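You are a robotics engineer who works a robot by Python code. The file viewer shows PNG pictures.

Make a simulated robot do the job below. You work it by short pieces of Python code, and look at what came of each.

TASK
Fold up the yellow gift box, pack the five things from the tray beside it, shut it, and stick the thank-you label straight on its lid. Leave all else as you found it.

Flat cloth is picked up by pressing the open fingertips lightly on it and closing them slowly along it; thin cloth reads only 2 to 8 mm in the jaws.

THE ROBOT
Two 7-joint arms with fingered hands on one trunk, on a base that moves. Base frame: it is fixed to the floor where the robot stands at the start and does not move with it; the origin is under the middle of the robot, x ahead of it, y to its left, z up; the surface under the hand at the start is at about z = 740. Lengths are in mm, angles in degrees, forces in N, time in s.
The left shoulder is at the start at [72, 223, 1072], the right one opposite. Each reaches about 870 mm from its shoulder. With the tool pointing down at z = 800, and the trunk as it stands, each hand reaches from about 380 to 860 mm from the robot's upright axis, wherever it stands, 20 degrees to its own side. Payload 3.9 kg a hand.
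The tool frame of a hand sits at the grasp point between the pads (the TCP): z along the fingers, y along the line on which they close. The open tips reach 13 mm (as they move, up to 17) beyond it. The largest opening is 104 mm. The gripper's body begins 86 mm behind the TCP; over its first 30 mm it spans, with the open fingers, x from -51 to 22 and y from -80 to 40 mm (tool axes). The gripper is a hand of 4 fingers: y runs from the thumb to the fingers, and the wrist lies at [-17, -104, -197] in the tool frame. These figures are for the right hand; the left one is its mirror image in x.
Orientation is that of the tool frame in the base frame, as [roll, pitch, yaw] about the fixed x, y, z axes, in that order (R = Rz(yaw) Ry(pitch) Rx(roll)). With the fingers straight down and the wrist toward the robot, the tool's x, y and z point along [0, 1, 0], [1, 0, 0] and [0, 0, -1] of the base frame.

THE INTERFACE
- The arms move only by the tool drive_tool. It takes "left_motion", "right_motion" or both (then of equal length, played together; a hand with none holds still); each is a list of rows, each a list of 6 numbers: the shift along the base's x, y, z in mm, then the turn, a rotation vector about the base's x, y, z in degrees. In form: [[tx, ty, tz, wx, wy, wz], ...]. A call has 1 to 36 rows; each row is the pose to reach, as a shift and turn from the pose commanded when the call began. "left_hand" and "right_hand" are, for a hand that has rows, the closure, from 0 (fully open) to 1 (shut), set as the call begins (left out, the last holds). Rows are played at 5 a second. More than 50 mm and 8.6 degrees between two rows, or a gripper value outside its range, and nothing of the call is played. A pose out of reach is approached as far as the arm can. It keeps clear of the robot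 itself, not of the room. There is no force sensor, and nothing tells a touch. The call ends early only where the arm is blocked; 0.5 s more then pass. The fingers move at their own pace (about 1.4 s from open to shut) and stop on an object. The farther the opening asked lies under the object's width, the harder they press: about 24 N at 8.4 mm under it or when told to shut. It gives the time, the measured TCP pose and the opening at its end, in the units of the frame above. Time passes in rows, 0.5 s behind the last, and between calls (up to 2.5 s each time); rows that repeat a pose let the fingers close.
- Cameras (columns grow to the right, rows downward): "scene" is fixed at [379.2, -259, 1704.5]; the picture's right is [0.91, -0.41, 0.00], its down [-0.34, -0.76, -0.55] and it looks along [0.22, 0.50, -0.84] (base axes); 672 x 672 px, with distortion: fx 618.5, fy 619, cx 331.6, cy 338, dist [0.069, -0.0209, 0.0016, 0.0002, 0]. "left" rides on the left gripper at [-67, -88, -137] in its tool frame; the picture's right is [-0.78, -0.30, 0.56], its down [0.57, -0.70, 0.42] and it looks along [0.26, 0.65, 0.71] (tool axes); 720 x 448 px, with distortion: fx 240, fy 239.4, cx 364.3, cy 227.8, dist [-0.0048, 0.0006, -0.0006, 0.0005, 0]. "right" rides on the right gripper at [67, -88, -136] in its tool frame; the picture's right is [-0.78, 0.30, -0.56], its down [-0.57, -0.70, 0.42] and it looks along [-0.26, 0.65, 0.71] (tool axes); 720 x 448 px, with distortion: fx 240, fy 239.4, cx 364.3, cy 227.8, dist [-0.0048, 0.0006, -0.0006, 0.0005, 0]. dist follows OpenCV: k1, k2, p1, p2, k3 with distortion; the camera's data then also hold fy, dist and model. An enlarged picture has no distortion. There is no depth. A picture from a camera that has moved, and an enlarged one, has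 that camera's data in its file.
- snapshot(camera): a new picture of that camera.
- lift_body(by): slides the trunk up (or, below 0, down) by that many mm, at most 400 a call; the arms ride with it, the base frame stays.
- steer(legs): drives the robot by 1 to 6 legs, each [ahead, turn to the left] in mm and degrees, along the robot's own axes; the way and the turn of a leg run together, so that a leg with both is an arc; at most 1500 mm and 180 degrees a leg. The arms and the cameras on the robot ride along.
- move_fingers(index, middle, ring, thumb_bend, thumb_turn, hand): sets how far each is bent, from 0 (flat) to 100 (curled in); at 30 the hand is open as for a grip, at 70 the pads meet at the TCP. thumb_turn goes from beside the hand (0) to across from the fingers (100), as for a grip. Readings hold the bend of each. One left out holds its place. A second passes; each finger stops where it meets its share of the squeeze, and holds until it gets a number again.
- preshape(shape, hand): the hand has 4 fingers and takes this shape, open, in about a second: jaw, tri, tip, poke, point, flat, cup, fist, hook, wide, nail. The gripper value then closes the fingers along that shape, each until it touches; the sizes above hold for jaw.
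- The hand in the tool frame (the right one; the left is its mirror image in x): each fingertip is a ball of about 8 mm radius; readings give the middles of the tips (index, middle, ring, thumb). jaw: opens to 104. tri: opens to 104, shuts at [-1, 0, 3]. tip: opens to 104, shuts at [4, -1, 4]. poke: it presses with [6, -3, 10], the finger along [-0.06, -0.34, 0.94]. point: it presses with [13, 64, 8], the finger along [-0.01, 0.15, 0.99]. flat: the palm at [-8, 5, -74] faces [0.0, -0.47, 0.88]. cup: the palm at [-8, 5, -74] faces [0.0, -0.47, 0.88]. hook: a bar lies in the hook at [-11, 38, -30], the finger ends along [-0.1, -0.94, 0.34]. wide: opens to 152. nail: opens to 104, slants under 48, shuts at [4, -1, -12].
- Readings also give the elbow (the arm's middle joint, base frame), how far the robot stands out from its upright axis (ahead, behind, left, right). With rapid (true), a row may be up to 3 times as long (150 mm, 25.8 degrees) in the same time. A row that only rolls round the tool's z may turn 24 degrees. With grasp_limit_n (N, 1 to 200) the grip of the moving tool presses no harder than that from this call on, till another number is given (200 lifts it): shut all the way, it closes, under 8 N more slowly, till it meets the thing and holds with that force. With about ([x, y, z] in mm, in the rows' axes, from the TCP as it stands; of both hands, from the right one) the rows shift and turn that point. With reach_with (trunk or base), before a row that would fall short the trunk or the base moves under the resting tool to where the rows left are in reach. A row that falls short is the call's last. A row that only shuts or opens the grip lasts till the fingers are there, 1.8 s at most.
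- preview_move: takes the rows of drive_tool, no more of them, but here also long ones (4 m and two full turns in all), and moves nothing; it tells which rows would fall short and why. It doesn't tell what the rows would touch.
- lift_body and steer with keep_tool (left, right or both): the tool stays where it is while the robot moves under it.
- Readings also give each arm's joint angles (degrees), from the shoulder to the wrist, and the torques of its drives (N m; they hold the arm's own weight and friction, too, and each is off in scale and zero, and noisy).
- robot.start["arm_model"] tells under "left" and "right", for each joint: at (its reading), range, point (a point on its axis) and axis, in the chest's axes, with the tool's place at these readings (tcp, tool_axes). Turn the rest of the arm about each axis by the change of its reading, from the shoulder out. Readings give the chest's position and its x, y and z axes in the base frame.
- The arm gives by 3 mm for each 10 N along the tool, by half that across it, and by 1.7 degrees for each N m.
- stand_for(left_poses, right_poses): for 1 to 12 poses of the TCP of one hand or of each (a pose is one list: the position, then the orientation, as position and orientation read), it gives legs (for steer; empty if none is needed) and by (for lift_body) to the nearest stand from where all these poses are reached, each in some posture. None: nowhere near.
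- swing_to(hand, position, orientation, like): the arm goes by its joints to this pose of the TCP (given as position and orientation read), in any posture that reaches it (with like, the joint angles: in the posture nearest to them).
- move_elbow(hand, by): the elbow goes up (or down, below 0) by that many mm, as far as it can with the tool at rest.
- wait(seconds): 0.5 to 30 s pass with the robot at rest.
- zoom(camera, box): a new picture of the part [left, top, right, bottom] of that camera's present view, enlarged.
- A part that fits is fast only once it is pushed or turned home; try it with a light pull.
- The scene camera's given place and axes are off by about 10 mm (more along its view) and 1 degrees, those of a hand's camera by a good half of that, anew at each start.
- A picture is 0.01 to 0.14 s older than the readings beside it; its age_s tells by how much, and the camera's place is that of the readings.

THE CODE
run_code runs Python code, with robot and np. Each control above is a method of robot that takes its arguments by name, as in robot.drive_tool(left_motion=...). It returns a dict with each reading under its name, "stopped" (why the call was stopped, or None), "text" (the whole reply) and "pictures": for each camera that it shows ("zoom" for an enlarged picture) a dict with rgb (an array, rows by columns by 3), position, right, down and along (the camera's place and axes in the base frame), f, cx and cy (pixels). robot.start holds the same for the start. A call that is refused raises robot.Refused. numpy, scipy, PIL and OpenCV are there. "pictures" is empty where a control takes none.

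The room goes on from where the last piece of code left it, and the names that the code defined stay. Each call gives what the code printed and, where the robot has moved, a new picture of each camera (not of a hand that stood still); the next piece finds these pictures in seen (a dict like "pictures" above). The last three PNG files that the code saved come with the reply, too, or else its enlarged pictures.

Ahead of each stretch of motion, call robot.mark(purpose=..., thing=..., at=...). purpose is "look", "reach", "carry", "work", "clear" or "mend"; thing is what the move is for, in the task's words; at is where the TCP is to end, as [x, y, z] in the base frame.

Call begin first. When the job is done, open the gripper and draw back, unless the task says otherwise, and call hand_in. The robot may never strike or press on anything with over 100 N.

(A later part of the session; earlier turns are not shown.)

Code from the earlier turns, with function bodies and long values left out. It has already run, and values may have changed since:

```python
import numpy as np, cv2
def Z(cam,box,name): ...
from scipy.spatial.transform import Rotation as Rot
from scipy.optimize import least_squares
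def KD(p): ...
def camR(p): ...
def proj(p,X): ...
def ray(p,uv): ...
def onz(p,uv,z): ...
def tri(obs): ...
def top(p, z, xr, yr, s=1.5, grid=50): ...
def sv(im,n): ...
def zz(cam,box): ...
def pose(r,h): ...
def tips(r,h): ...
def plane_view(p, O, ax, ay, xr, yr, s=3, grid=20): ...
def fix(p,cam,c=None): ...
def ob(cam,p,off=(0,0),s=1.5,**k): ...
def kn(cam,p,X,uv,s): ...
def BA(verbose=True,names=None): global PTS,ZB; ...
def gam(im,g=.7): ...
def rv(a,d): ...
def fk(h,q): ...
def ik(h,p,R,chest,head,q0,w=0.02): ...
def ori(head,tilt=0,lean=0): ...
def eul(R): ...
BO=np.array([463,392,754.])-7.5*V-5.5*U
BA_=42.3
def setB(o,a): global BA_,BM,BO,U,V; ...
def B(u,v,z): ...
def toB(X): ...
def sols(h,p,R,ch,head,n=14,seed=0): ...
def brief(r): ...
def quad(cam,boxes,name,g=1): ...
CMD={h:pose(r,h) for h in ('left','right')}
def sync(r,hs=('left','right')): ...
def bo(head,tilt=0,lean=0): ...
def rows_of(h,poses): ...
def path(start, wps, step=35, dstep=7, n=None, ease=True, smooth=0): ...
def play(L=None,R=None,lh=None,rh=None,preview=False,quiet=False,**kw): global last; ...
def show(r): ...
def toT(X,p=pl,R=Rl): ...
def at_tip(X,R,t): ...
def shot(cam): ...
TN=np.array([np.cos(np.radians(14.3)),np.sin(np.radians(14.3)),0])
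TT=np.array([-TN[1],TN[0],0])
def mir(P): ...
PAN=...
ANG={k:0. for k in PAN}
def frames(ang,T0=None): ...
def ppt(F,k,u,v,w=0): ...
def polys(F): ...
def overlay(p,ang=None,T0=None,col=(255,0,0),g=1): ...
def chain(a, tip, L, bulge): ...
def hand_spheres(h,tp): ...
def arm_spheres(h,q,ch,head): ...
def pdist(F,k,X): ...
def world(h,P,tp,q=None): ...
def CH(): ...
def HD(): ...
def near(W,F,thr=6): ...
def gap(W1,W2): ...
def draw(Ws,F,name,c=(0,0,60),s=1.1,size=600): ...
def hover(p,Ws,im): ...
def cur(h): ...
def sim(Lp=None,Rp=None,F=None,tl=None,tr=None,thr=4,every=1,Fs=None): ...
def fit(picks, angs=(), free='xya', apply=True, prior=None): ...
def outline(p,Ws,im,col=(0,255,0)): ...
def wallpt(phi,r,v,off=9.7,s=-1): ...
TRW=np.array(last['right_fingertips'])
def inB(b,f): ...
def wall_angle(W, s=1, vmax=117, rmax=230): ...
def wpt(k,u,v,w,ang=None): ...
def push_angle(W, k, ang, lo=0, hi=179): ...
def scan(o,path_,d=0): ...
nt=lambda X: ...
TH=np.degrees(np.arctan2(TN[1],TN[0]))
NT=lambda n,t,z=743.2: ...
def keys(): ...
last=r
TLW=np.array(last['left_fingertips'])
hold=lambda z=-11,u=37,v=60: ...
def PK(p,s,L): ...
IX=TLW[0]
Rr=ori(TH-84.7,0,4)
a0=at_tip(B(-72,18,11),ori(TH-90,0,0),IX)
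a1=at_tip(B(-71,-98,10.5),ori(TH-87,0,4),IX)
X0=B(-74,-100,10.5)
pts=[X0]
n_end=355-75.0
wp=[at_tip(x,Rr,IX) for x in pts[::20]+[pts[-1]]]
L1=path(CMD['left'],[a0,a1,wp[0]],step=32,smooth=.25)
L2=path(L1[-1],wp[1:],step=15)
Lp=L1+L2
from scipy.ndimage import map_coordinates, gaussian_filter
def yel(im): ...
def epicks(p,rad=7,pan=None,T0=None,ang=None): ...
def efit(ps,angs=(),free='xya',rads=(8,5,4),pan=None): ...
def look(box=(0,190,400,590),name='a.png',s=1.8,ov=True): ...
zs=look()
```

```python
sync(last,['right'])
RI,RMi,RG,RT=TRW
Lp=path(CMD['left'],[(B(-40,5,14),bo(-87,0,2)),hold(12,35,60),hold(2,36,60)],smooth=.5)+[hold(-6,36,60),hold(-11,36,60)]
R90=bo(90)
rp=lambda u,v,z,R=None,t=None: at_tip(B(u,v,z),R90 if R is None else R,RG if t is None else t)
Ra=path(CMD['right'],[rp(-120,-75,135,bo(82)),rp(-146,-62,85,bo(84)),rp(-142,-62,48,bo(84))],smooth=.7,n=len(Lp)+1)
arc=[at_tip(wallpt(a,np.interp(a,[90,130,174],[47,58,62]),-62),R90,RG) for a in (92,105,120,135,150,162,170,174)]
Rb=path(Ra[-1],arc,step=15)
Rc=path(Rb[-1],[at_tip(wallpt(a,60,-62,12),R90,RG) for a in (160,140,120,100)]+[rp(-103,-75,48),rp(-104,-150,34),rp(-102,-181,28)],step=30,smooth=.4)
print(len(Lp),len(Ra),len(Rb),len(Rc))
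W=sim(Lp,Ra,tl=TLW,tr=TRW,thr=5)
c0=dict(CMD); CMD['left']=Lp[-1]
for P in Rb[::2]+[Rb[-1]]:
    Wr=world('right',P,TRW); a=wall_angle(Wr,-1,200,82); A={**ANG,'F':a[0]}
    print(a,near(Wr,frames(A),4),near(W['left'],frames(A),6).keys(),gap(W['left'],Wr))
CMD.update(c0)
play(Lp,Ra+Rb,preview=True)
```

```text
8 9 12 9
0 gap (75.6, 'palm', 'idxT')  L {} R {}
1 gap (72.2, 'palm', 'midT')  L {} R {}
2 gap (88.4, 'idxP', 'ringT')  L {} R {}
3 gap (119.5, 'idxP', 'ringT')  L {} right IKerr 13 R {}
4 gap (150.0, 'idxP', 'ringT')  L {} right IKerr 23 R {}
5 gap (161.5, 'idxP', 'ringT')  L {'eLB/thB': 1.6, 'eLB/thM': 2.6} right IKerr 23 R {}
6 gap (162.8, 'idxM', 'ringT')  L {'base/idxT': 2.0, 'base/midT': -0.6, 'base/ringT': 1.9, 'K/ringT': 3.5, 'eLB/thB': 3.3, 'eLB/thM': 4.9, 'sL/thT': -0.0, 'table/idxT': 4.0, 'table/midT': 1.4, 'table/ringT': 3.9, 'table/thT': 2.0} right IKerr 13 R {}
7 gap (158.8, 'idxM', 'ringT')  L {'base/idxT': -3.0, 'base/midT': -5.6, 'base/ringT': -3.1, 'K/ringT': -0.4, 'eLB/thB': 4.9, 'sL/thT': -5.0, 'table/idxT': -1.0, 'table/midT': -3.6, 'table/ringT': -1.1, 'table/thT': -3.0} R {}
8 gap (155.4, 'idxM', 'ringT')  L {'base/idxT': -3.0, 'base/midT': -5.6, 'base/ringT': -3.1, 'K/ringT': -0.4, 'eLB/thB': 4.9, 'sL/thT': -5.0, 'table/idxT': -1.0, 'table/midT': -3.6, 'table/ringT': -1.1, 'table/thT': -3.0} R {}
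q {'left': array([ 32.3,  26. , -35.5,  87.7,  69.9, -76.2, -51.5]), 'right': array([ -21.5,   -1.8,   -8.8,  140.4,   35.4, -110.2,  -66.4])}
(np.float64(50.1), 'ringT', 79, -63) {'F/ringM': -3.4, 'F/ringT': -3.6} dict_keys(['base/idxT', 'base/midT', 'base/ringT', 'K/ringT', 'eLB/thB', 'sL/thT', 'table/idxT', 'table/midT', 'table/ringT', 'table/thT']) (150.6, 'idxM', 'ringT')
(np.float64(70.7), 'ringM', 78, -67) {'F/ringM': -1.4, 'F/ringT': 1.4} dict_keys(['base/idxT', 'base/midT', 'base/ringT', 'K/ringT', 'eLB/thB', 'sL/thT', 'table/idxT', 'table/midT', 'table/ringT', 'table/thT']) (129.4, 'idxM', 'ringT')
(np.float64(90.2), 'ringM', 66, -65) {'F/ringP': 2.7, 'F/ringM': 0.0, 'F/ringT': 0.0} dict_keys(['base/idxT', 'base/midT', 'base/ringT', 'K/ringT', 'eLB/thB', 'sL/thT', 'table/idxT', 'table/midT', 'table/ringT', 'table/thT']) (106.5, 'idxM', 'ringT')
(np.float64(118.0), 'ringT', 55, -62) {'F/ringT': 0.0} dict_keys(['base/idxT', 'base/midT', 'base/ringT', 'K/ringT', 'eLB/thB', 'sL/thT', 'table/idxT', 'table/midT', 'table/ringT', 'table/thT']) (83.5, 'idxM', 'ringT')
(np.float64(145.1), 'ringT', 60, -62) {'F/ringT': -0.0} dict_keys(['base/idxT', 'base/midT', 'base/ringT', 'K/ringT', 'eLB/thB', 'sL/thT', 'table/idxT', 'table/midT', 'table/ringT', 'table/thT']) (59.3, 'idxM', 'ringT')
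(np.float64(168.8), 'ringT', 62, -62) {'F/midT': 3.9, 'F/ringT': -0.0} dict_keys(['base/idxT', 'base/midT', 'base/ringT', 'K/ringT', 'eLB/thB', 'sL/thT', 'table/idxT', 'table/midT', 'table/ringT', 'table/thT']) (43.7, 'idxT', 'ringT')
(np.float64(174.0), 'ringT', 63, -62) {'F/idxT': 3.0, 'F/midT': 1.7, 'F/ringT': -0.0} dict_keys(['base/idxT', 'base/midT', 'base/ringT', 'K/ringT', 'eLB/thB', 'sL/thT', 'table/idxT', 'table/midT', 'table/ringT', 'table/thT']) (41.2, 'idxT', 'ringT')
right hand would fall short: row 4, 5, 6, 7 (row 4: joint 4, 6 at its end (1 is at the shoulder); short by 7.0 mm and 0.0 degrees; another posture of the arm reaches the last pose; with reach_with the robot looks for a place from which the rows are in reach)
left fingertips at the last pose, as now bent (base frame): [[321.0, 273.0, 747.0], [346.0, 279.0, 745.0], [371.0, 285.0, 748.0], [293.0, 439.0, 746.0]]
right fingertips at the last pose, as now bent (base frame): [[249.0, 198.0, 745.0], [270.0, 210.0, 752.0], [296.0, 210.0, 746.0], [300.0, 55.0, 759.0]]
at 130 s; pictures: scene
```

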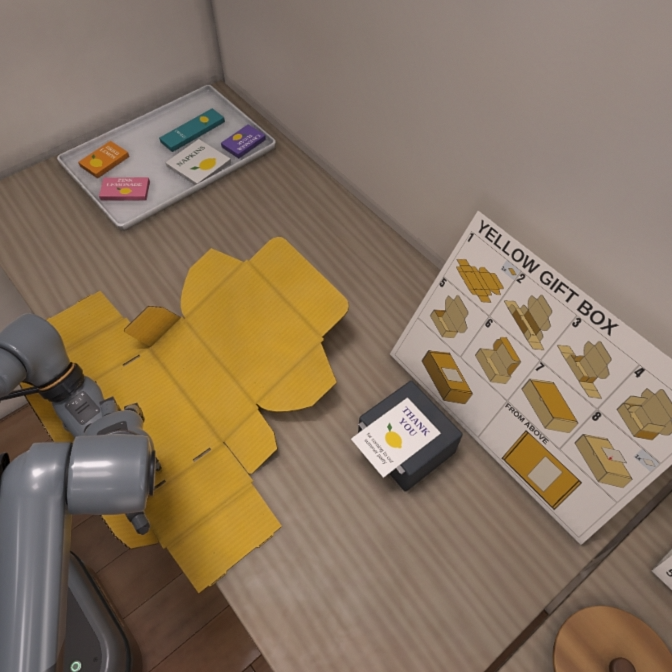

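```python
HV=(35,55)
Lp=path(CMD['left'],[(B(-40,5,14),bo(-87,0,2)),hold(12,33,HV[1]),hold(2,*HV)],smooth=.5)+[hold(-6,*HV),hold(-11,*HV)]
Ra=path(CMD['right'],[rp(-110,-70,140,bo(92)),rp(-146,-55,90,bo(104)),rp(-146,-55,46,bo(104))],smooth=.6,n=len(Lp)+1)
arc=[at_tip(wallpt(a,np.interp(a,[90,130,174],[47,58,62]),-58),bo(np.interp(a,[92,135],[98,90])),RG) for a in (92,105,120,135,150,162,170,174)]
Rb=path(Ra[-1],arc,step=15)
Rc=path(Rb[-1],[at_tip(wallpt(a,60,-60,12),R90,RG) for a in (160,140,120,100)]+[rp(-103,-75,48),rp(-104,-150,34),rp(-102,-181,28)],step=30,smooth=.4)
W=sim(Lp,Ra,tl=TLW,tr=TRW,thr=3)
for P in Rb[::2]+[Rb[-1]]:
    Wr=world('right',P,TRW); a=wall_angle(Wr,-1,192,82); A={**ANG,'F':a[0]}
    print(a,near(Wr,frames(A),4),gap(W['left'],Wr))
play(Lp,Ra+Rb+Rc,preview=True)
```

```text
0 gap (75.5, 'palm', 'idxT')  L {} R {}
1 gap (71.0, 'palm', 'midT')  L {} R {}
2 gap (85.0, 'idxP', 'ringT')  L {} R {}
3 gap (116.4, 'idxP', 'ringT')  L {} R {}
4 gap (143.8, 'idxP', 'ringT')  L {} R {}
5 gap (156.8, 'idxP', 'ringT')  L {} R {}
6 gap (160.2, 'idxM', 'ringT')  L {'base/idxT': 2.0, 'base/midT': -0.6, 'base/ringT': 1.9, 'sL/thT': -0.0, 'table/midT': 1.4, 'table/thT': 2.0} R {}
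7 gap (157.3, 'idxM', 'ringT')  L {'base/idxT': -3.0, 'base/midT': -5.6, 'base/ringT': -3.1, 'K/ringT': 0.4, 'sL/thT': -5.0, 'table/idxT': -1.0, 'table/midT': -3.6, 'table/ringT': -1.1, 'table/thT': -3.0} R {}
8 gap (155.3, 'idxM', 'ringT')  L {'base/idxT': -3.0, 'base/midT': -5.6, 'base/ringT': -3.1, 'K/ringT': 0.4, 'sL/thT': -5.0, 'table/idxT': -1.0, 'table/midT': -3.6, 'table/ringT': -1.1, 'table/thT': -3.0} R {}
q {'left': array([ 32.4,  25.6, -35.8,  87.8,  69.5, -76. , -51. ]), 'right': array([ -5.1,  45.2, -17.8, 134.1,  74.7, -87.2, -58.4])}
(np.float64(48.3), 'ringT', 79, -56) {'F/ringM': -4.2, 'F/ringT': -4.2} (148.6, 'idxM', 'ringT')
(np.float64(77.9), 'ringM', 78, -65) {'F/ringP': 1.8, 'F/ringM': -1.3, 'F/ringT': 2.8} (118.8, 'idxM', 'ringT')
(np.float64(109.6), 'ringT', 53, -58) {'F/ringT': -0.0} (86.6, 'idxM', 'ringT')
(np.float64(144.0), 'ringT', 60, -58) {'F/ringT': -0.0} (54.7, 'idxM', 'ringT')
(np.float64(168.6), 'ringT', 62, -58) {'F/midT': 4.0, 'F/ringT': -0.1} (37.2, 'idxT', 'ringT')
(np.float64(174.0), 'ringT', 63, -58) {'F/idxT': 3.0, 'F/midT': 1.7, 'F/ringT': -0.0} (34.5, 'idxT', 'ringT')
every row is in reach
left fingertips at the last pose, as now bent (base frame): [[321.0, 268.0, 747.0], [346.0, 274.0, 745.0], [372.0, 280.0, 748.0], [293.0, 434.0, 746.0]]
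right fingertips at the last pose, as now bent (base frame): [[198.0, 62.0, 757.0], [219.0, 74.0, 764.0], [245.0, 74.0, 758.0], [249.0, -81.0, 770.0]]
at 130 s; pictures: scene
```

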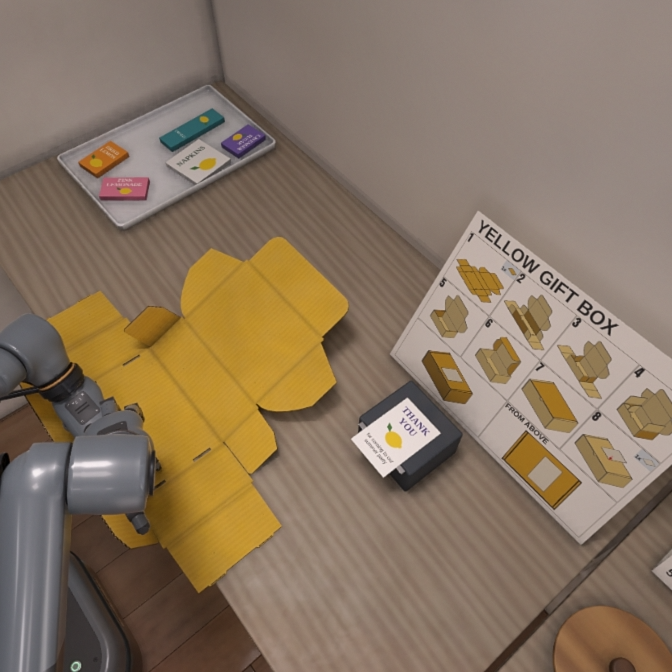

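```python
robot.mark(purpose='reach',thing='front wall of the gift box',at=Ra[-1][0].round().tolist())
r=play(Lp,Ra,rh=0)
print(r['right_shape'],r['right_fingertips'])
okk=r['stopped'] is None and np.abs(np.array(r['right_fingertips'])-TRW).max()<4 and np.linalg.norm(pose(r,'right')[0]-CMD['right'][0])<4
if okk:
    robot.mark(purpose='work',thing='front wall of the gift box',at=Rb[-1][0].round().tolist())
    r=play(None,Rb)
    z1=fix(zz('scene',[0,250,340,590]),'scene'); sv(z1['rgb'],'b.png')
```

```text
t=132.5 stopped=None base=[-190.6, 167.4, 15.5] chest=[-194.6, 168.8, 1142.0]
 left B[35.1 55.1 -7.1] w=151.4 bend=[13.0, 15.0, 12.0, 0.0, 96.0] q=[32, 26, -35, 88, 70, -76, -51] elbow=[-35.6, 542.1, 930.7]
 right B[-161.5 -143.3   31.1] w=151.8 bend=[13.0, 16.0, 12.0, 0.0, 96.0] q=[-5, 46, -18, 134, 75, -87, -59] elbow=[-10.3, -219.3, 932.7]
   left err [0.1 0.1 3.9] [-0.6 -0.3  0. ] tips [[20.6, -27.4, 8.4], [46.3, -28.7, 7.1], [72.2, -28.6, 9.6], [35.7, 139.8, 7.8]]
   right err [ 0.4 -0.8 -0. ] [ 0.  -0.2  0.1] tips [[-197.7, -67.0, 44.8], [-171.7, -59.3, 43.8], [-146.2, -52.2, 47.1], [-141.0, -225.3, 46.1]]
wide [[16.4, 82.8, -13.8], [-10.6, 83.9, -12.7], [-37.1, 84.6, -15.9], [0.0, -84.6, -15.0]]
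t=134.9 stopped=None base=[-190.6, 167.3, 15.5] chest=[-197.4, 167.7, 1142.3]
 left B[32.1 55.4 -6.3] w=151.4 bend=[13.0, 16.0, 12.0, 0.0, 96.0] q=[32, 26, -35, 88, 70, -76, -51] elbow=[-31.8, 539.3, 933.0]
 right B[ -54.7 -139.3    9.8] w=151.8 bend=[13.0, 16.0, 7.0, 0.0, 96.0] q=[7, 38, -19, 115, 72, -80, -57] elbow=[40.5, -173.8, 915.5]
   left err [-2.9  0.4  4.7] [-0.7 -0.3  0.1] tips [[17.8, -27.2, 9.3], [44.4, -28.0, 6.6], [69.4, -28.2, 10.5], [32.6, 140.1, 8.5]]
   right err [ 0.3 -0.3  8.6] [ 2.7 -1.9  1.1] tips [[-73.1, -57.6, 26.9], [-46.1, -56.0, 26.8], [-19.4, -49.6, 37.6], [-53.6, -224.5, 20.8]]
at 135 s; pictures: scene, right, left, b.png
```

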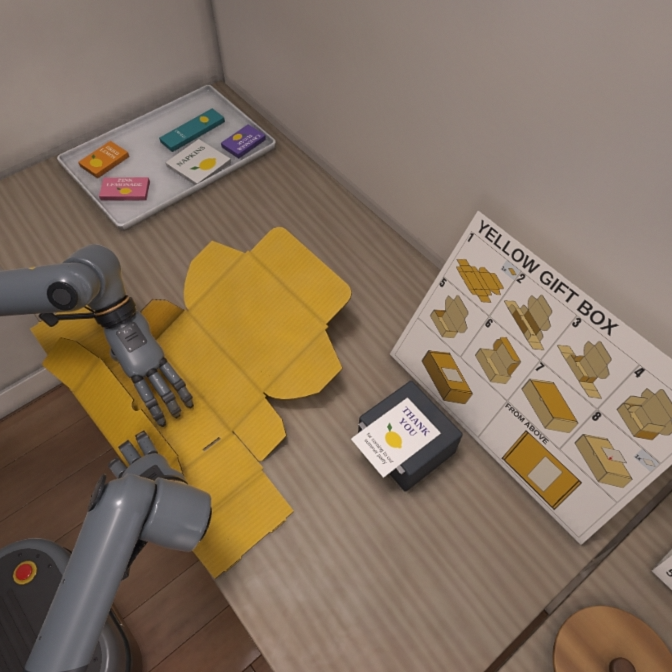

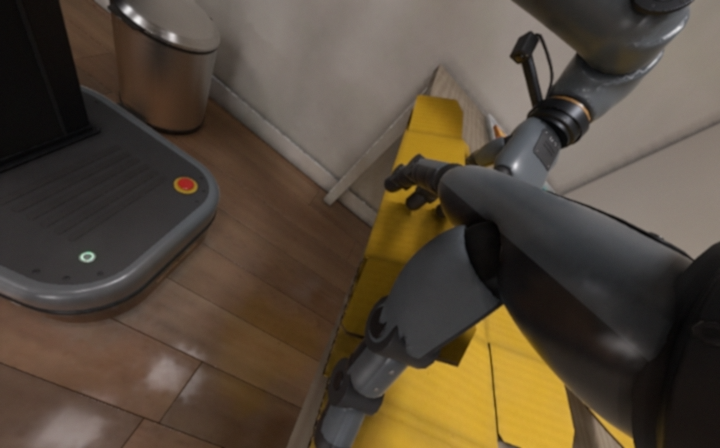

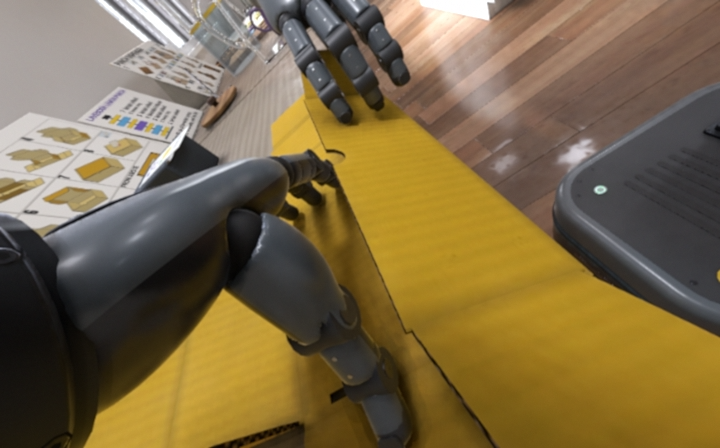

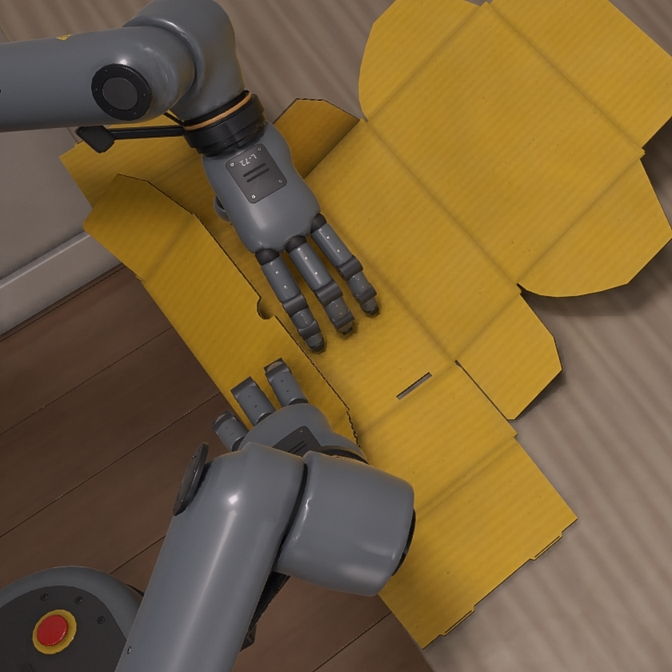

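```python
zs=fix(zz('scene',[0,200,400,600]),'scene')
setB(B(20,0,0),BA_); ANG['F']=150
efit([zs],angs=('K','lid'),pan=['tuck','eRB','dL','dR','iL','sR','iR'],rads=(14,8,5,4))
zl=fix(zz('left',[250,60,720,448]),'left'); zr=fix(zz('right',[300,80,560,448]),'right')
sv(cv2.resize(overlay(zl),None,fx=1.8,fy=1.8),'a.png'); sv(cv2.resize(overlay(zr,g=.8),None,fx=1.8,fy=1.8),'b.png')
z2=fix(zz('scene',[20,300,200,480]),'scene'); sv(np.hstack([z2['rgb'],overlay(z2)]),'c.png')
print(toB(tips(last,'right')),last['right_joint torques'])
```

```text
n,t [375.2 210.9] head 2.3 zrp [0. 0. 0.] {'K': 24.9, 'lid': -2.5} med res 0.49 {'tuck': 26, 'eRB': 8, 'dL': 15, 'dR': 14, 'iL': 8, 'sR': 2, 'iR': 20}
[[ -93.2  -58.    26.9]
 [ -66.2  -57.3   26.8]
 [ -39.2  -51.8   37.6]
 [ -79.4 -225.5   20.8]] [7.42, 4.65, 3.39, 1.77, -1.83, 0.48, 0.6]
at 135 s; pictures: a.png, b.png, c.png
```

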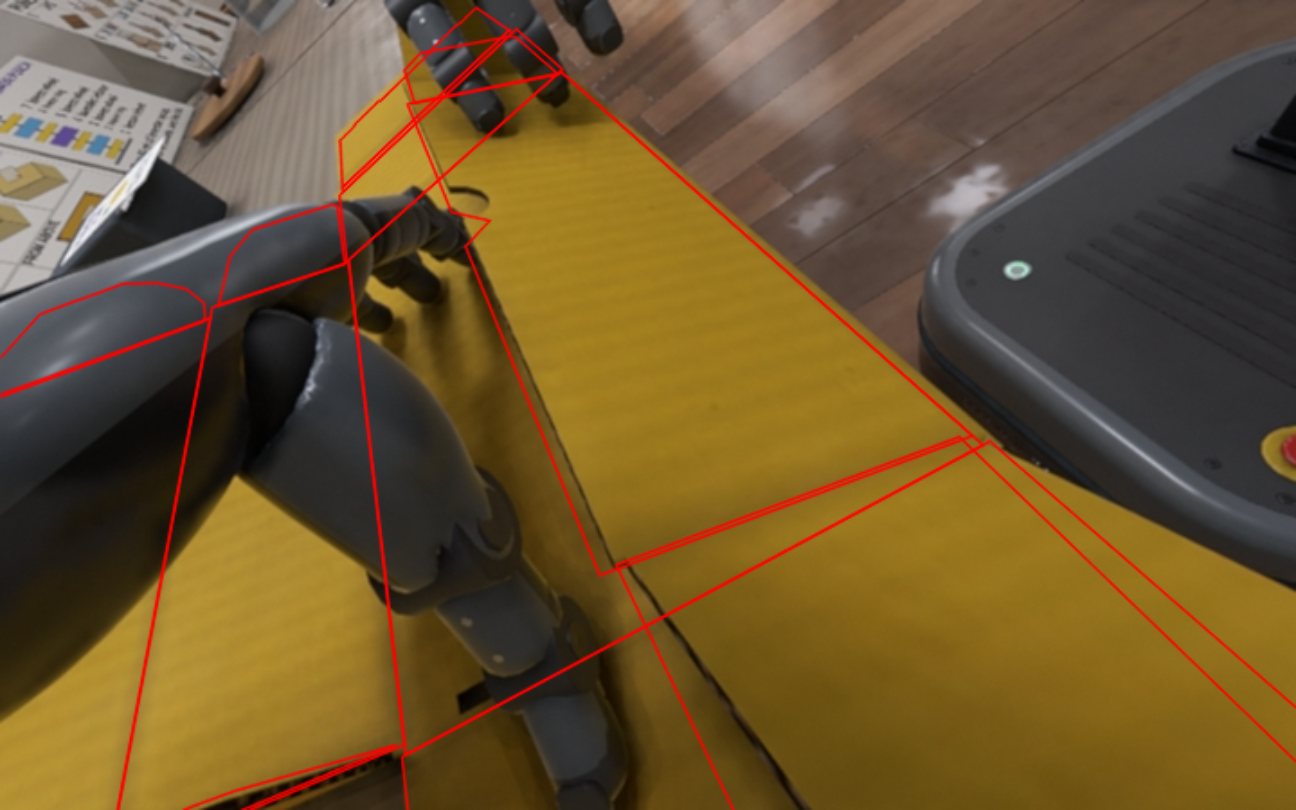

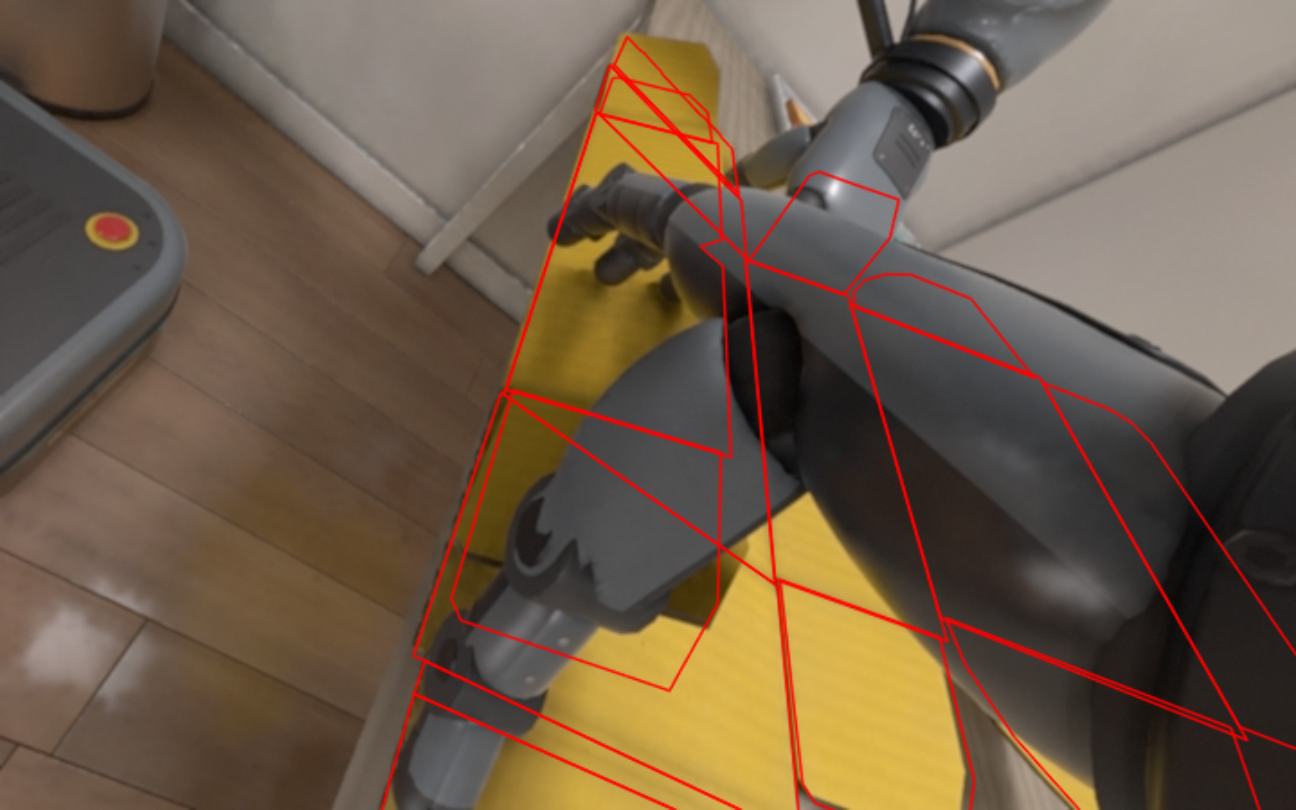

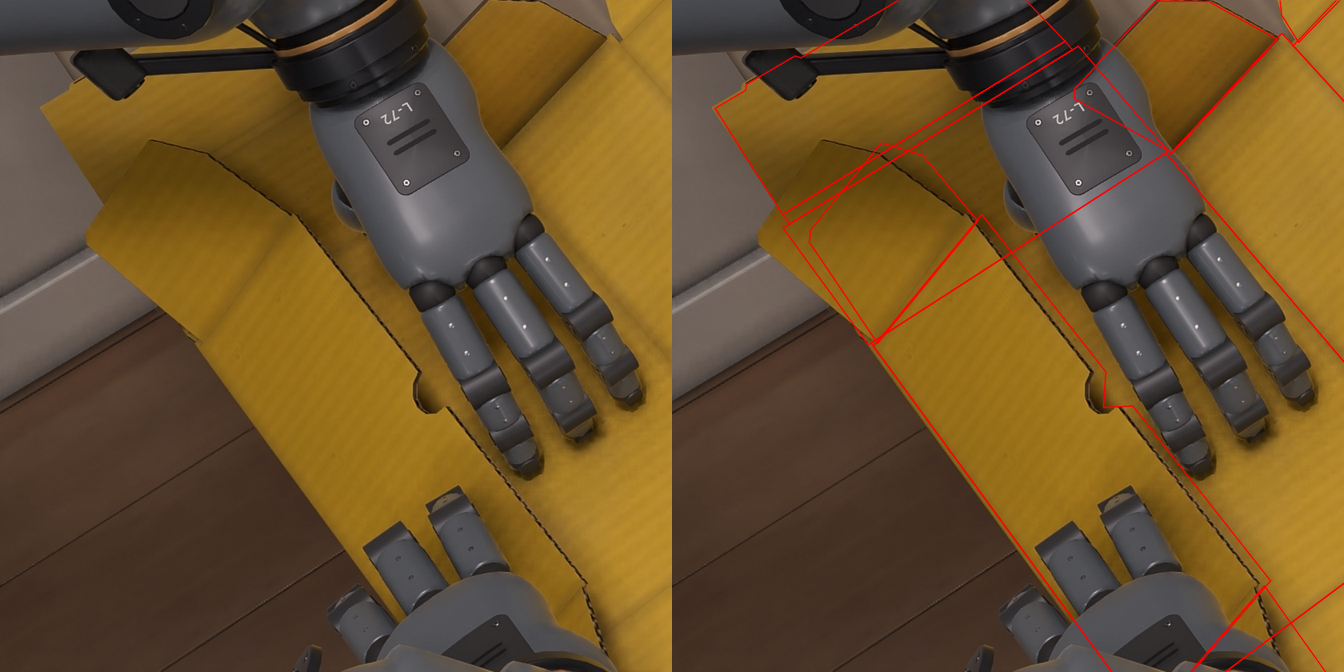

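```python
pk=PK(z2,1,[('F',-160,117.7,297,214),('F',-160,11,418,372),('F',-160,-11,446,407),('F',-160,-117.7,586,582),('eLF',-141.5,192.2,151,140),('eLF',-154.3,167.6,208,152),('eLF',-84.5,190.5,87,240)])
pk+=PK(zr,1.8,[('eRF',-141.5,-192.2,705,628),('eRF',-154.3,-167.6,747,548)])
A,T=fit(pk,angs=('F','eLF','eRF'),free='',apply=True)
sv(cv2.resize(overlay(zr,g=.6),None,fx=1.8,fy=1.8),'b.png')
zr3=fix(zz('right',[340,250,500,400]),'right'); sv(np.hstack([gam(zr3['rgb'],.55),overlay(zr3,g=.55)]),'a.png')
```

```text
shift [0. 0. 0. 0. 0. 0.] {'F': np.float64(144.0), 'eLF': np.float64(-21.5), 'eRF': np.float64(-22.3)} res mm [1.3 1.2 1.2 0.7 0.6 1.1 1.7 2.  2.4]
at 135 s; pictures: b.png, a.png
```

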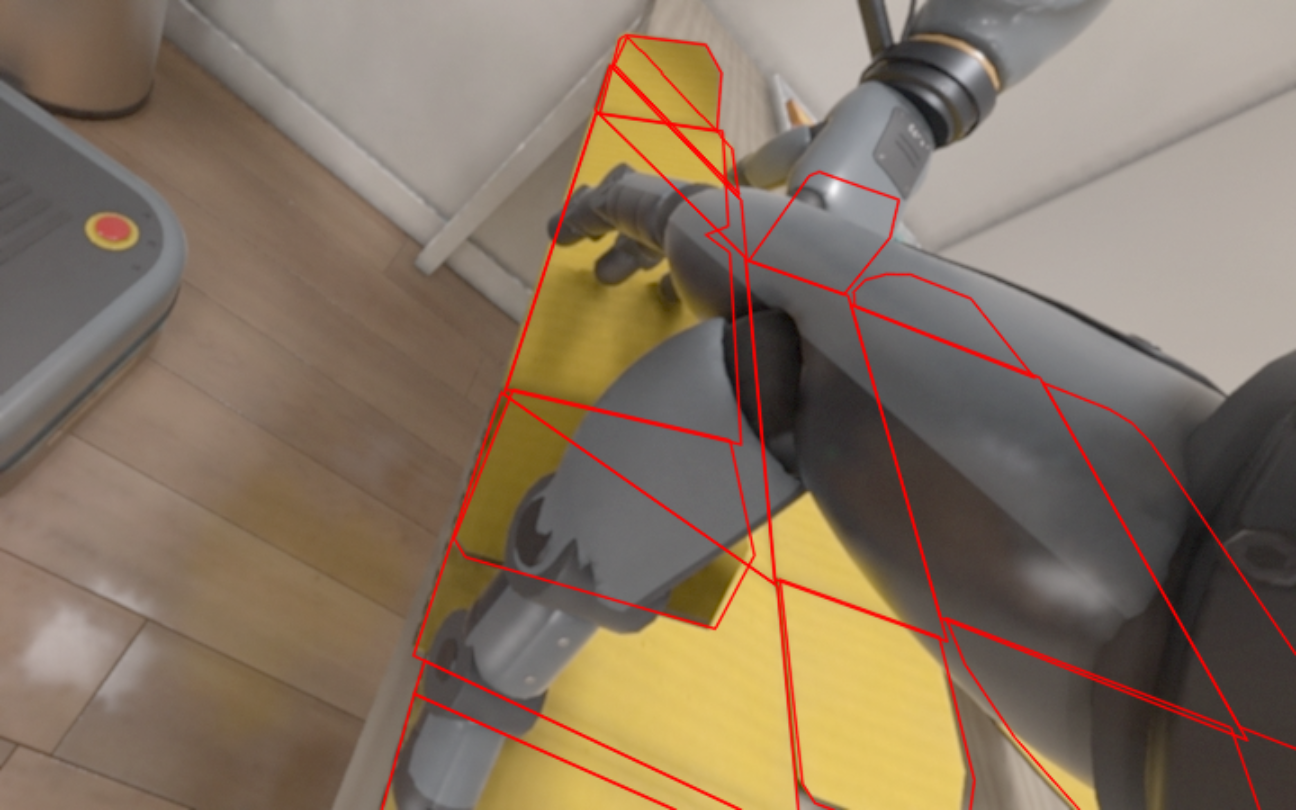

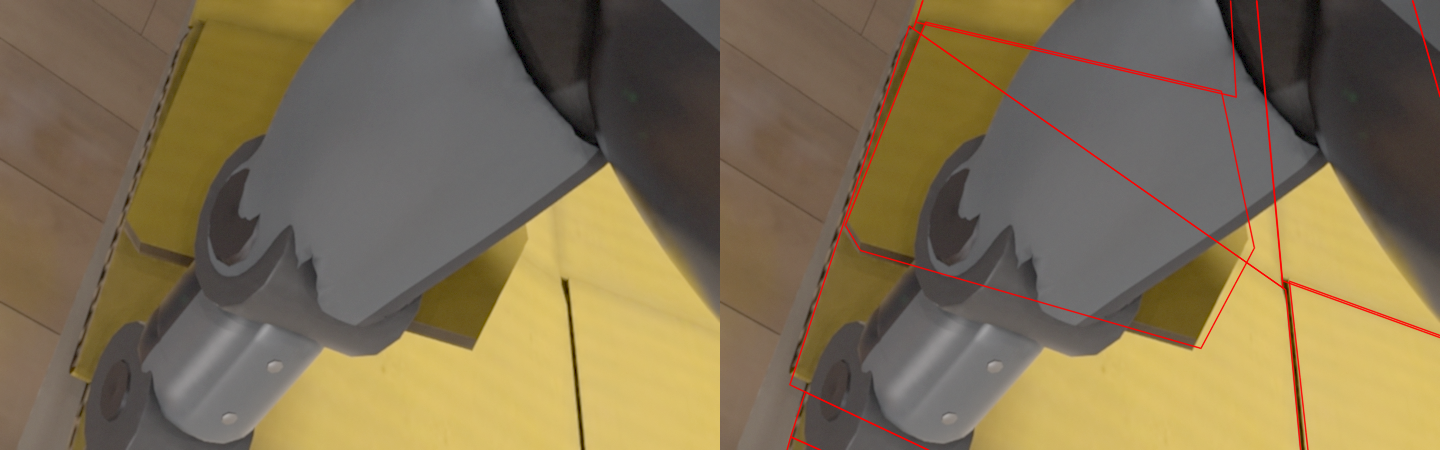

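```python
RG=np.array([-37.1,84.6,-15.9]); RI=np.array([16.4,82.8,-13.8]); RMi=np.array([-10.6,83.9,-12.7]); RT=np.array([0,-84.6,-15.0]); TRW=np.array([RI,RMi,RG,RT])
Rc=path(CMD['right'],[at_tip(wallpt(a,54,-55,11),bo(88),RG) for a in (142,130,115,100)]+[rp(-105,-60,52,bo(90)),rp(-124,-90,50,bo(92)),rp(-128,-125,42,bo(92))],step=20,smooth=.4)
print(len(Rc))
robot.mark(purpose='clear',thing='front wall of the gift box',at=Rc[-1][0].round().tolist())
r=play(None,Rc)
ANG.update(F=75,eLF=-5,eRF=-5)
zs=look()
```

```text
10
t=137.4 stopped=None base=[-190.6, 167.4, 15.5] chest=[-195.6, 167.9, 1142.1]
 left B[16.4 51.1 -6.1] w=151.2 bend=[13.0, 16.0, 12.0, 0.0, 96.0] q=[32, 26, -35, 88, 70, -76, -51] elbow=[-31.7, 540.5, 931.1]
 right B[-161.2 -210.    27.3] w=151.8 bend=[13.0, 16.0, 13.0, 0.0, 96.0] q=[-10, 47, -7, 129, 79, -85, -61] elbow=[-29.4, -235.1, 942.3]
   left err [-2.4  0.3  4.9] [-0.9 -0.3 -0.1] tips [[-1.1, -30.8, 9.8], [25.5, -32.6, 7.1], [50.4, -33.8, 11.0], [20.0, 135.8, 8.4]]
   right err [0.9 0.9 1.2] [-0.1 -0.2  0. ] tips [[-180.6, -127.8, 40.9], [-153.7, -125.7, 39.9], [-126.3, -125.6, 43.6], [-158.3, -294.5, 42.4]]
at 137 s; pictures: scene, right, a.png
```

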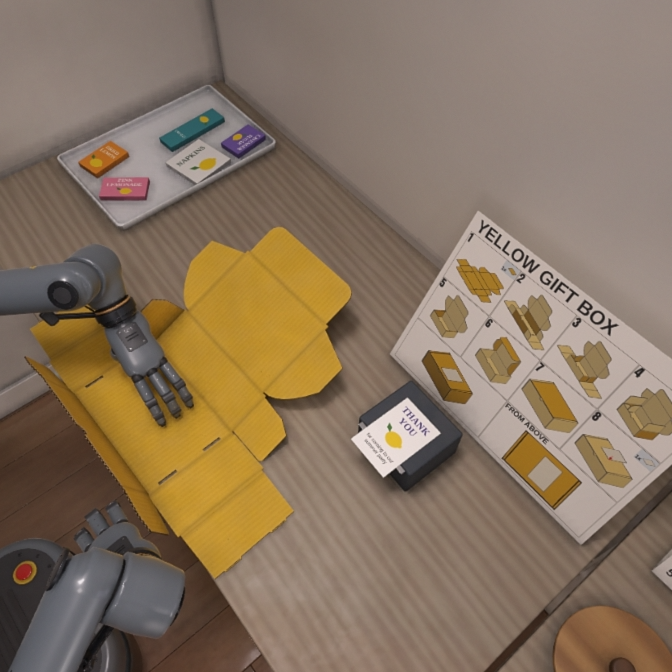

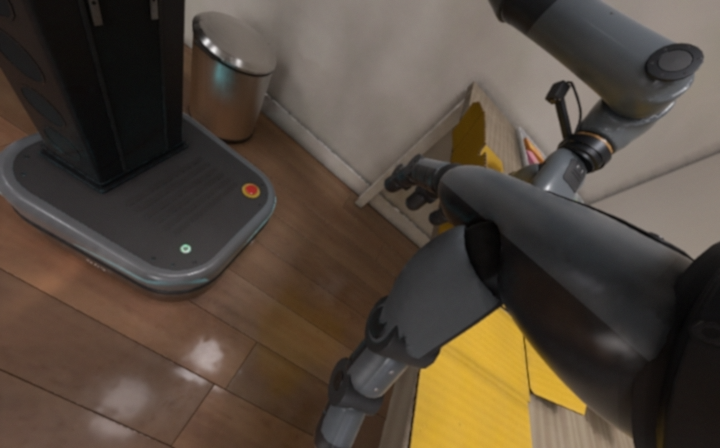

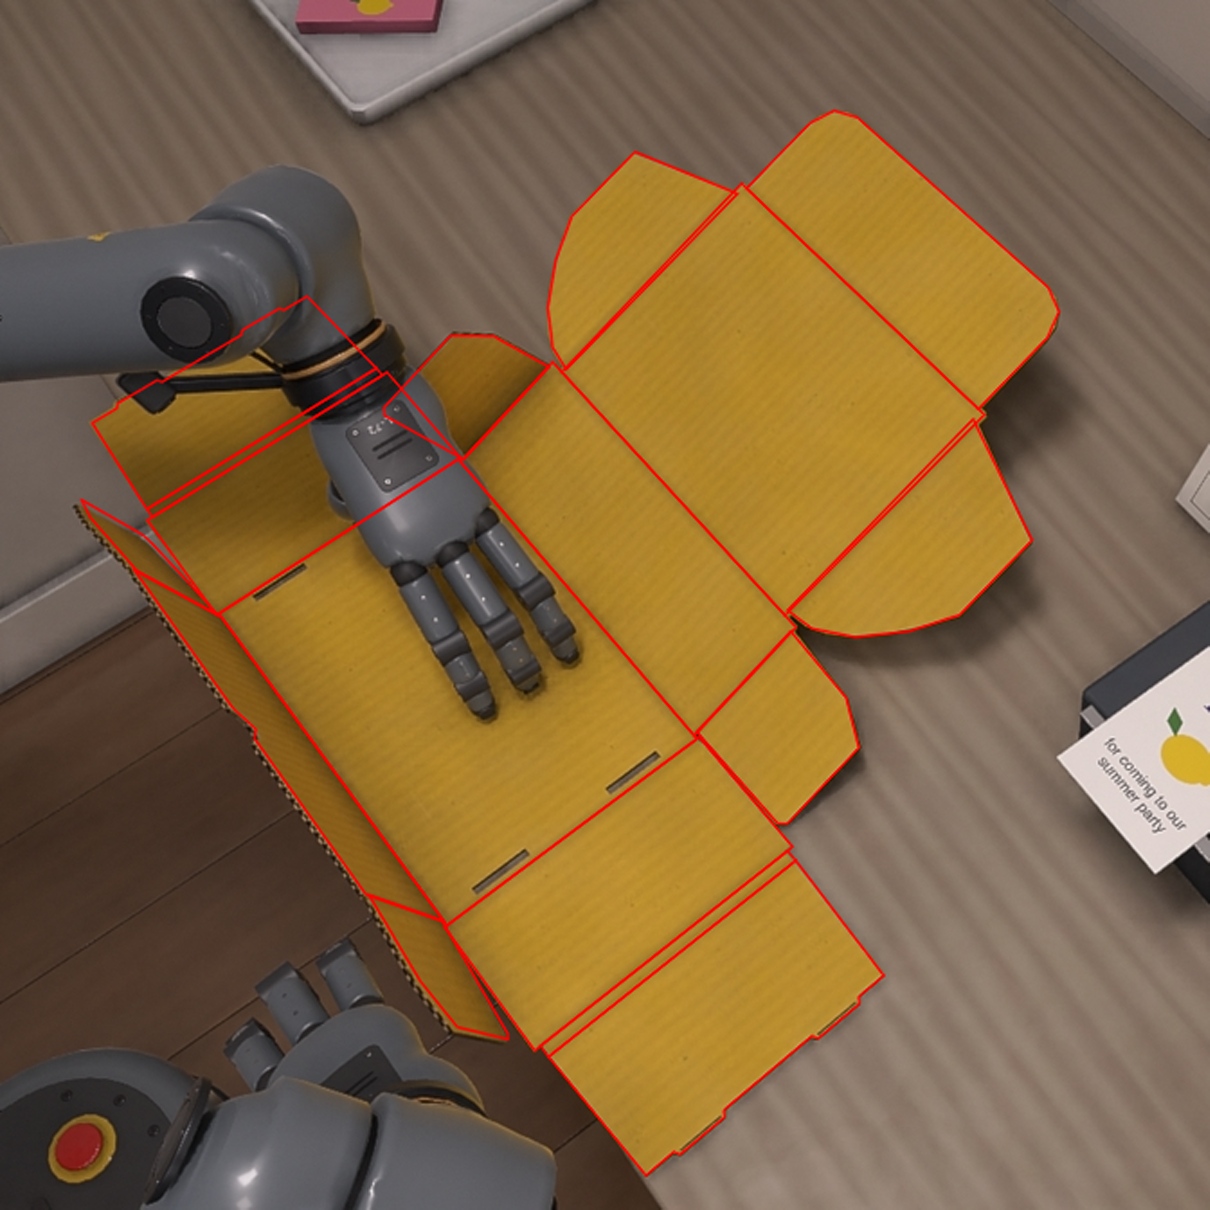

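```python
zl=fix(zz('left',[250,0,720,448]),'left')
efit([zs,zl],angs=('F','eLF','eRF','K','lid','eLB'),rads=(10,6,4))
sv(cv2.resize(overlay(zl),None,fx=1.8,fy=1.8),'a.png')
```

```text
n,t [374.8 210.2] head 2.3 zrp [0. 0. 0.] {'F': 75.6, 'eLF': -5.8, 'eRF': -6.0, 'K': 24.0, 'lid': -1.0, 'eLB': 82.5} med res 0.74 {'F': 23, 'K': 9, 'tuck': 26, 'eLF': 5, 'eRF': 11, 'eLB': 6, 'eRB': 8, 'dL': 15, 'dR': 14, 'sL': 7, 'iL': 9, 'sR': 7, 'iR': 42, 'base': 3}
at 137 s; pictures: a.png
```

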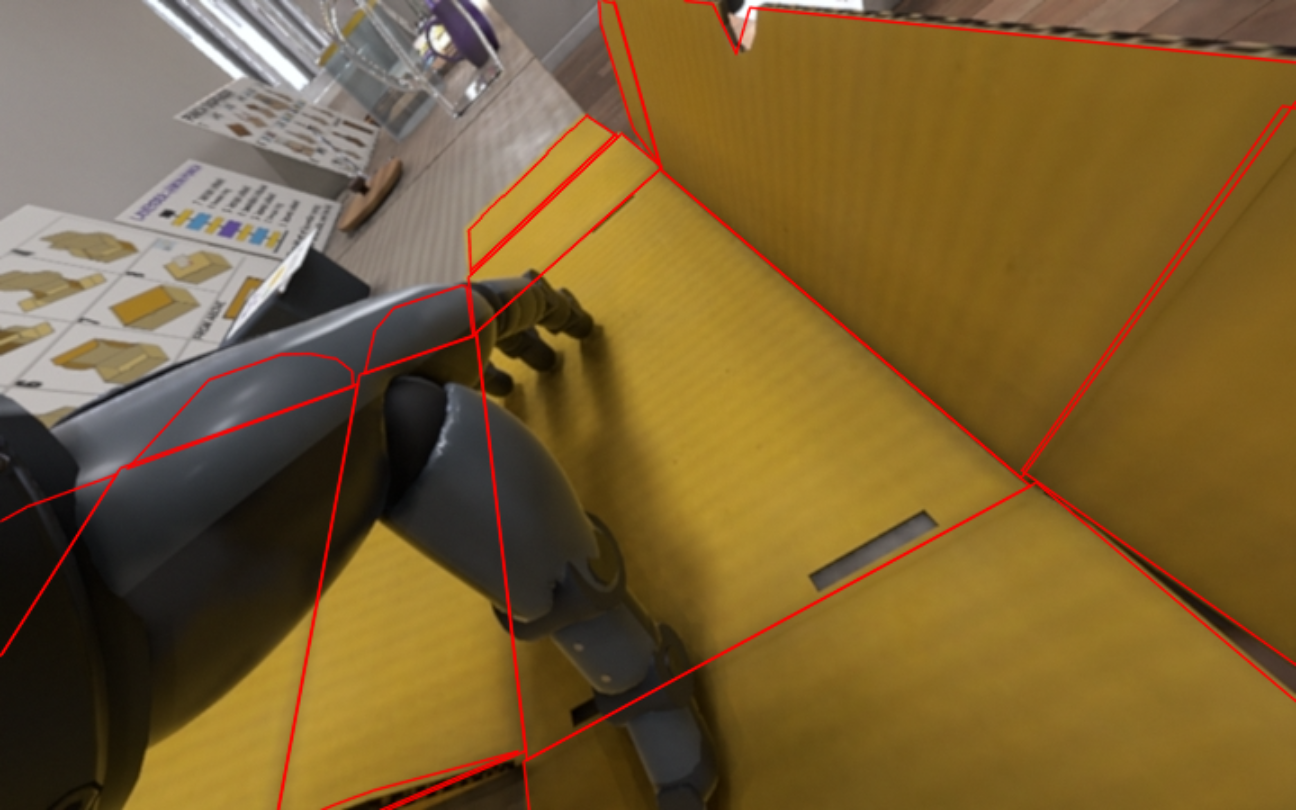

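```python
ip=lambda u,v,z,R=None: at_tip(B(u,v,z),R90 if R is None else R,RI)
R90=bo(90)
E0=path(CMD['right'],[rp(-124,-160,26),rp(-112,-178,18)],step=30,smooth=.5,n=3)
E1=path(E0[-1],[rp(-70,-178,17),rp(-25,-168,16),ip(-50,-145,14),ip(-42,-115,14),ip(-47,-88,14),ip(-61,-69,14)],step=15,smooth=.6)
print(len(E0),len(E1))
WL=cur('left')
for P in E0+E1:
    Wr=world('right',P,TRW); s=''
    for Fa in (70,76,88):
        a=push_angle(Wr,'eRF',{**ANG,'F':Fa},lo=-10); s+=' F%d:%s'%(Fa,a)
    print(toB(P[0]+P[1]@RI).round(),s,near(Wr,frames({**ANG,'F':80,'eRF':a[0]+3 if a else -6}),5),gap(WL,Wr))
play(None,E0+E1,preview=True)
```

```text
3 16
[-179. -146.   31.]  F70:None F76:None F88:None {} (155.0, 'idxT', 'ringT')
[-175. -163.   23.]  F70:(np.float64(-8.5), 'ringM') F76:None F88:None {} (163.7, 'idxT', 'ringT')
[-166. -180.   16.]  F70:(np.float64(-2.5), 'ringM') F76:(np.float64(-8.5), 'ringM') F88:None {} (169.9, 'idxT', 'ringT')
[-160. -180.   16.]  F70:(np.float64(0.5), 'ringM') F76:(np.float64(-4.0), 'ringM') F88:None {'eRF/ringP': 0.9, 'eRF/ringM': 0.0, 'eRF/ringT': 3.1} (166.5, 'idxT', 'ringT')
[-148. -180.   15.]  F70:(np.float64(9.5), 'ringM') F76:(np.float64(5.0), 'ringM') F88:(np.float64(-4.0), 'ringM') {'eRF/ringP': -2.8, 'eRF/ringM': -4.7, 'eRF/ringT': -2.4} (160.0, 'idxT', 'ringT')
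[-134. -180.   15.]  F70:(np.float64(18.5), 'ringM') F76:(np.float64(15.5), 'ringM') F88:(np.float64(8.0), 'ringM') {'eRF/ringP': -1.0, 'eRF/ringM': -3.0, 'eRF/ringT': -2.6} (152.7, 'idxT', 'ringT')
[-119. -179.   15.]  F70:(np.float64(27.5), 'ringM') F76:(np.float64(26.0), 'ringM') F88:(np.float64(21.5), 'ringT') {'eRF/ringP': 4.0, 'eRF/ringM': -0.7, 'eRF/ringT': -0.7} (145.4, 'idxT', 'ringT')
[-105. -176.   14.]  F70:(np.float64(38.0), 'ringM') F76:(np.float64(36.5), 'ringM') F88:(np.float64(33.5), 'ringT') {'eRF/ringM': 0.1, 'eRF/ringT': 0.1} (137.4, 'idxT', 'ringT')
[ -91. -173.   14.]  F70:(np.float64(47.0), 'ringM') F76:(np.float64(47.0), 'ringT') F88:(np.float64(45.5), 'ringT') {'eRF/ringM': 2.7, 'eRF/ringT': 1.8} (130.3, 'idxT', 'ringT')
[ -78. -168.   14.]  F70:(np.float64(54.5), 'ringT') F76:(np.float64(56.0), 'ringT') F88:(np.float64(54.5), 'ringT') {'eRF/ringM': 3.8, 'eRF/ringT': 1.4} (122.9, 'idxT', 'ringT')
[ -67. -159.   14.]  F70:(np.float64(59.0), 'midM') F76:(np.float64(63.5), 'ringT') F88:(np.float64(65.0), 'ringT') {'eRF/ringT': 3.3} (112.8, 'idxT', 'ringT')
[ -56. -150.   14.]  F70:(np.float64(69.5), 'midM') F76:(np.float64(69.5), 'midM') F88:(np.float64(71.0), 'ringT') {'eRF/midM': 4.2, 'eRF/midT': 4.2, 'eRF/ringT': 3.7} (102.7, 'idxT', 'ringT')
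[ -48. -138.   14.]  F70:(np.float64(81.5), 'midM') F76:(np.float64(81.5), 'midM') F88:(np.float64(80.0), 'midM') {'eRF/midM': 1.2, 'eRF/midT': 1.2} (90.3, 'midM', 'ringT')
[ -44. -124.   14.]  F70:(np.float64(93.5), 'midM') F76:(np.float64(93.5), 'midM') F88:(np.float64(93.5), 'midM') {'eRF/idxT': 1.7, 'eRF/midM': 2.5, 'eRF/midT': 2.5} (76.0, 'midT', 'ringT')
[ -43. -110.   14.]  F70:(np.float64(113.0), 'idxT') F76:(np.float64(114.5), 'idxT') F88:(np.float64(114.5), 'idxT') {'eRF/idxT': 1.7} (62.0, 'midT', 'ringT')
[-46. -96.  14.]  F70:(np.float64(132.5), 'idxT') F76:(np.float64(132.5), 'idxT') F88:(np.float64(135.5), 'idxT') {'eRF/idxT': 2.9} (48.8, 'midT', 'ringT')
[-51. -83.  14.]  F70:(np.float64(149.0), 'idxT') F76:(np.float64(149.0), 'idxT') F88:(np.float64(152.0), 'idxT') {'eRF/idxT': 3.3} (36.2, 'idxT', 'ringT')
[-58. -74.  14.]  F70:(np.float64(161.0), 'idxT') F76:(np.float64(161.0), 'idxT') F88:(np.float64(164.0), 'idxT') {'eRF/idxT': 3.5} (27.0, 'idxT', 'ringT')
[-61. -69.  14.]  F70:(np.float64(165.5), 'idxT') F76:(np.float64(167.0), 'idxT') F88:(np.float64(168.5), 'idxT') {'eRF/idxT': 3.1} (22.9, 'idxT', 'ringT')
every row is in reach
right fingertips at the last pose, as now bent (base frame): [[274.0, 213.0, 757.0], [298.0, 221.0, 756.0], [324.0, 228.0, 759.0], [337.0, 57.0, 758.0]]
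at 137 s; pictures: scene
```

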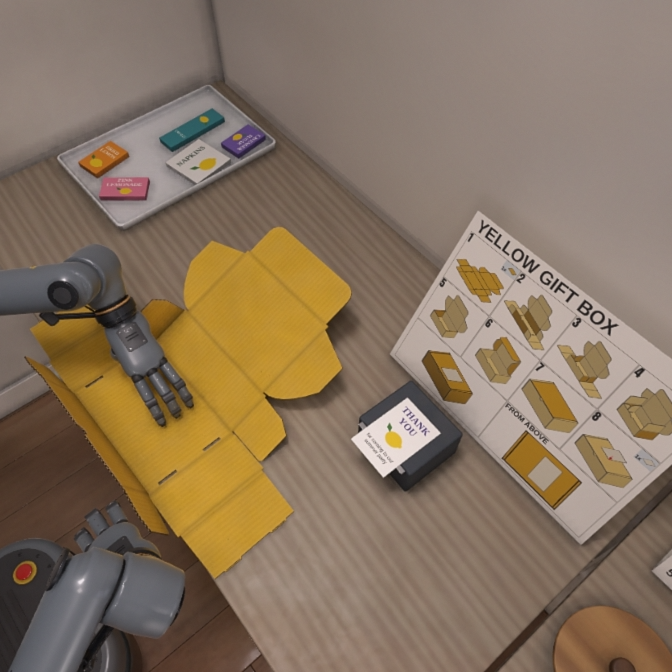

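```python
E0=path(CMD['right'],[rp(-124,-160,28),rp(-112,-176,20)],step=30,smooth=.5,n=3)
E1=path(E0[-1],[rp(-70,-176,20),rp(-27,-166,22),ip(-50,-143,22),ip(-42,-115,21),ip(-47,-88,17),ip(-59.5,-70,15)],step=16,smooth=.6)
robot.mark(purpose='work',thing='right-front ear of the gift box',at=E1[-1][0].round().tolist())
r=play(None,E0+E1)
ANG.update(eRF=160,F=72)
zs=look((20,330,280,590)); zl=fix(zz('left',[330,0,620,180]),'left'); sv(np.hstack([gam(zl['rgb']),overlay(zl,g=.7)]),'b.png')
```

```text
t=141.5 stopped=None base=[-190.6, 167.4, 15.5] chest=[-195.4, 167.9, 1142.1]
 left B[16.9 51.8 -6.5] w=151.4 bend=[13.0, 16.0, 12.0, 0.0, 96.0] q=[32, 26, -35, 88, 70, -76, -51] elbow=[-31.0, 539.7, 928.3]
 right B[ -40.4 -151.9    1.1] w=152.0 bend=[14.0, 16.0, 12.0, 0.0, 96.0] q=[14, 38, -21, 106, 73, -83, -58] elbow=[75.1, -156.2, 924.7]
   left err [-2.4  0.3  4.5] [-0.7 -0.1  0. ] tips [[-0.5, -30.2, 9.1], [25.5, -32.6, 8.7], [51.0, -33.2, 10.2], [20.6, 136.4, 8.3]]
   right err [ 2.7  0.9 -0.1] [-0.2 -0.3 -0. ] tips [[-55.1, -69.8, 15.1], [-29.8, -68.0, 13.6], [-3.8, -68.3, 17.3], [-40.5, -236.5, 16.4]]
at 141 s; pictures: scene, right, a.png, b.png
```

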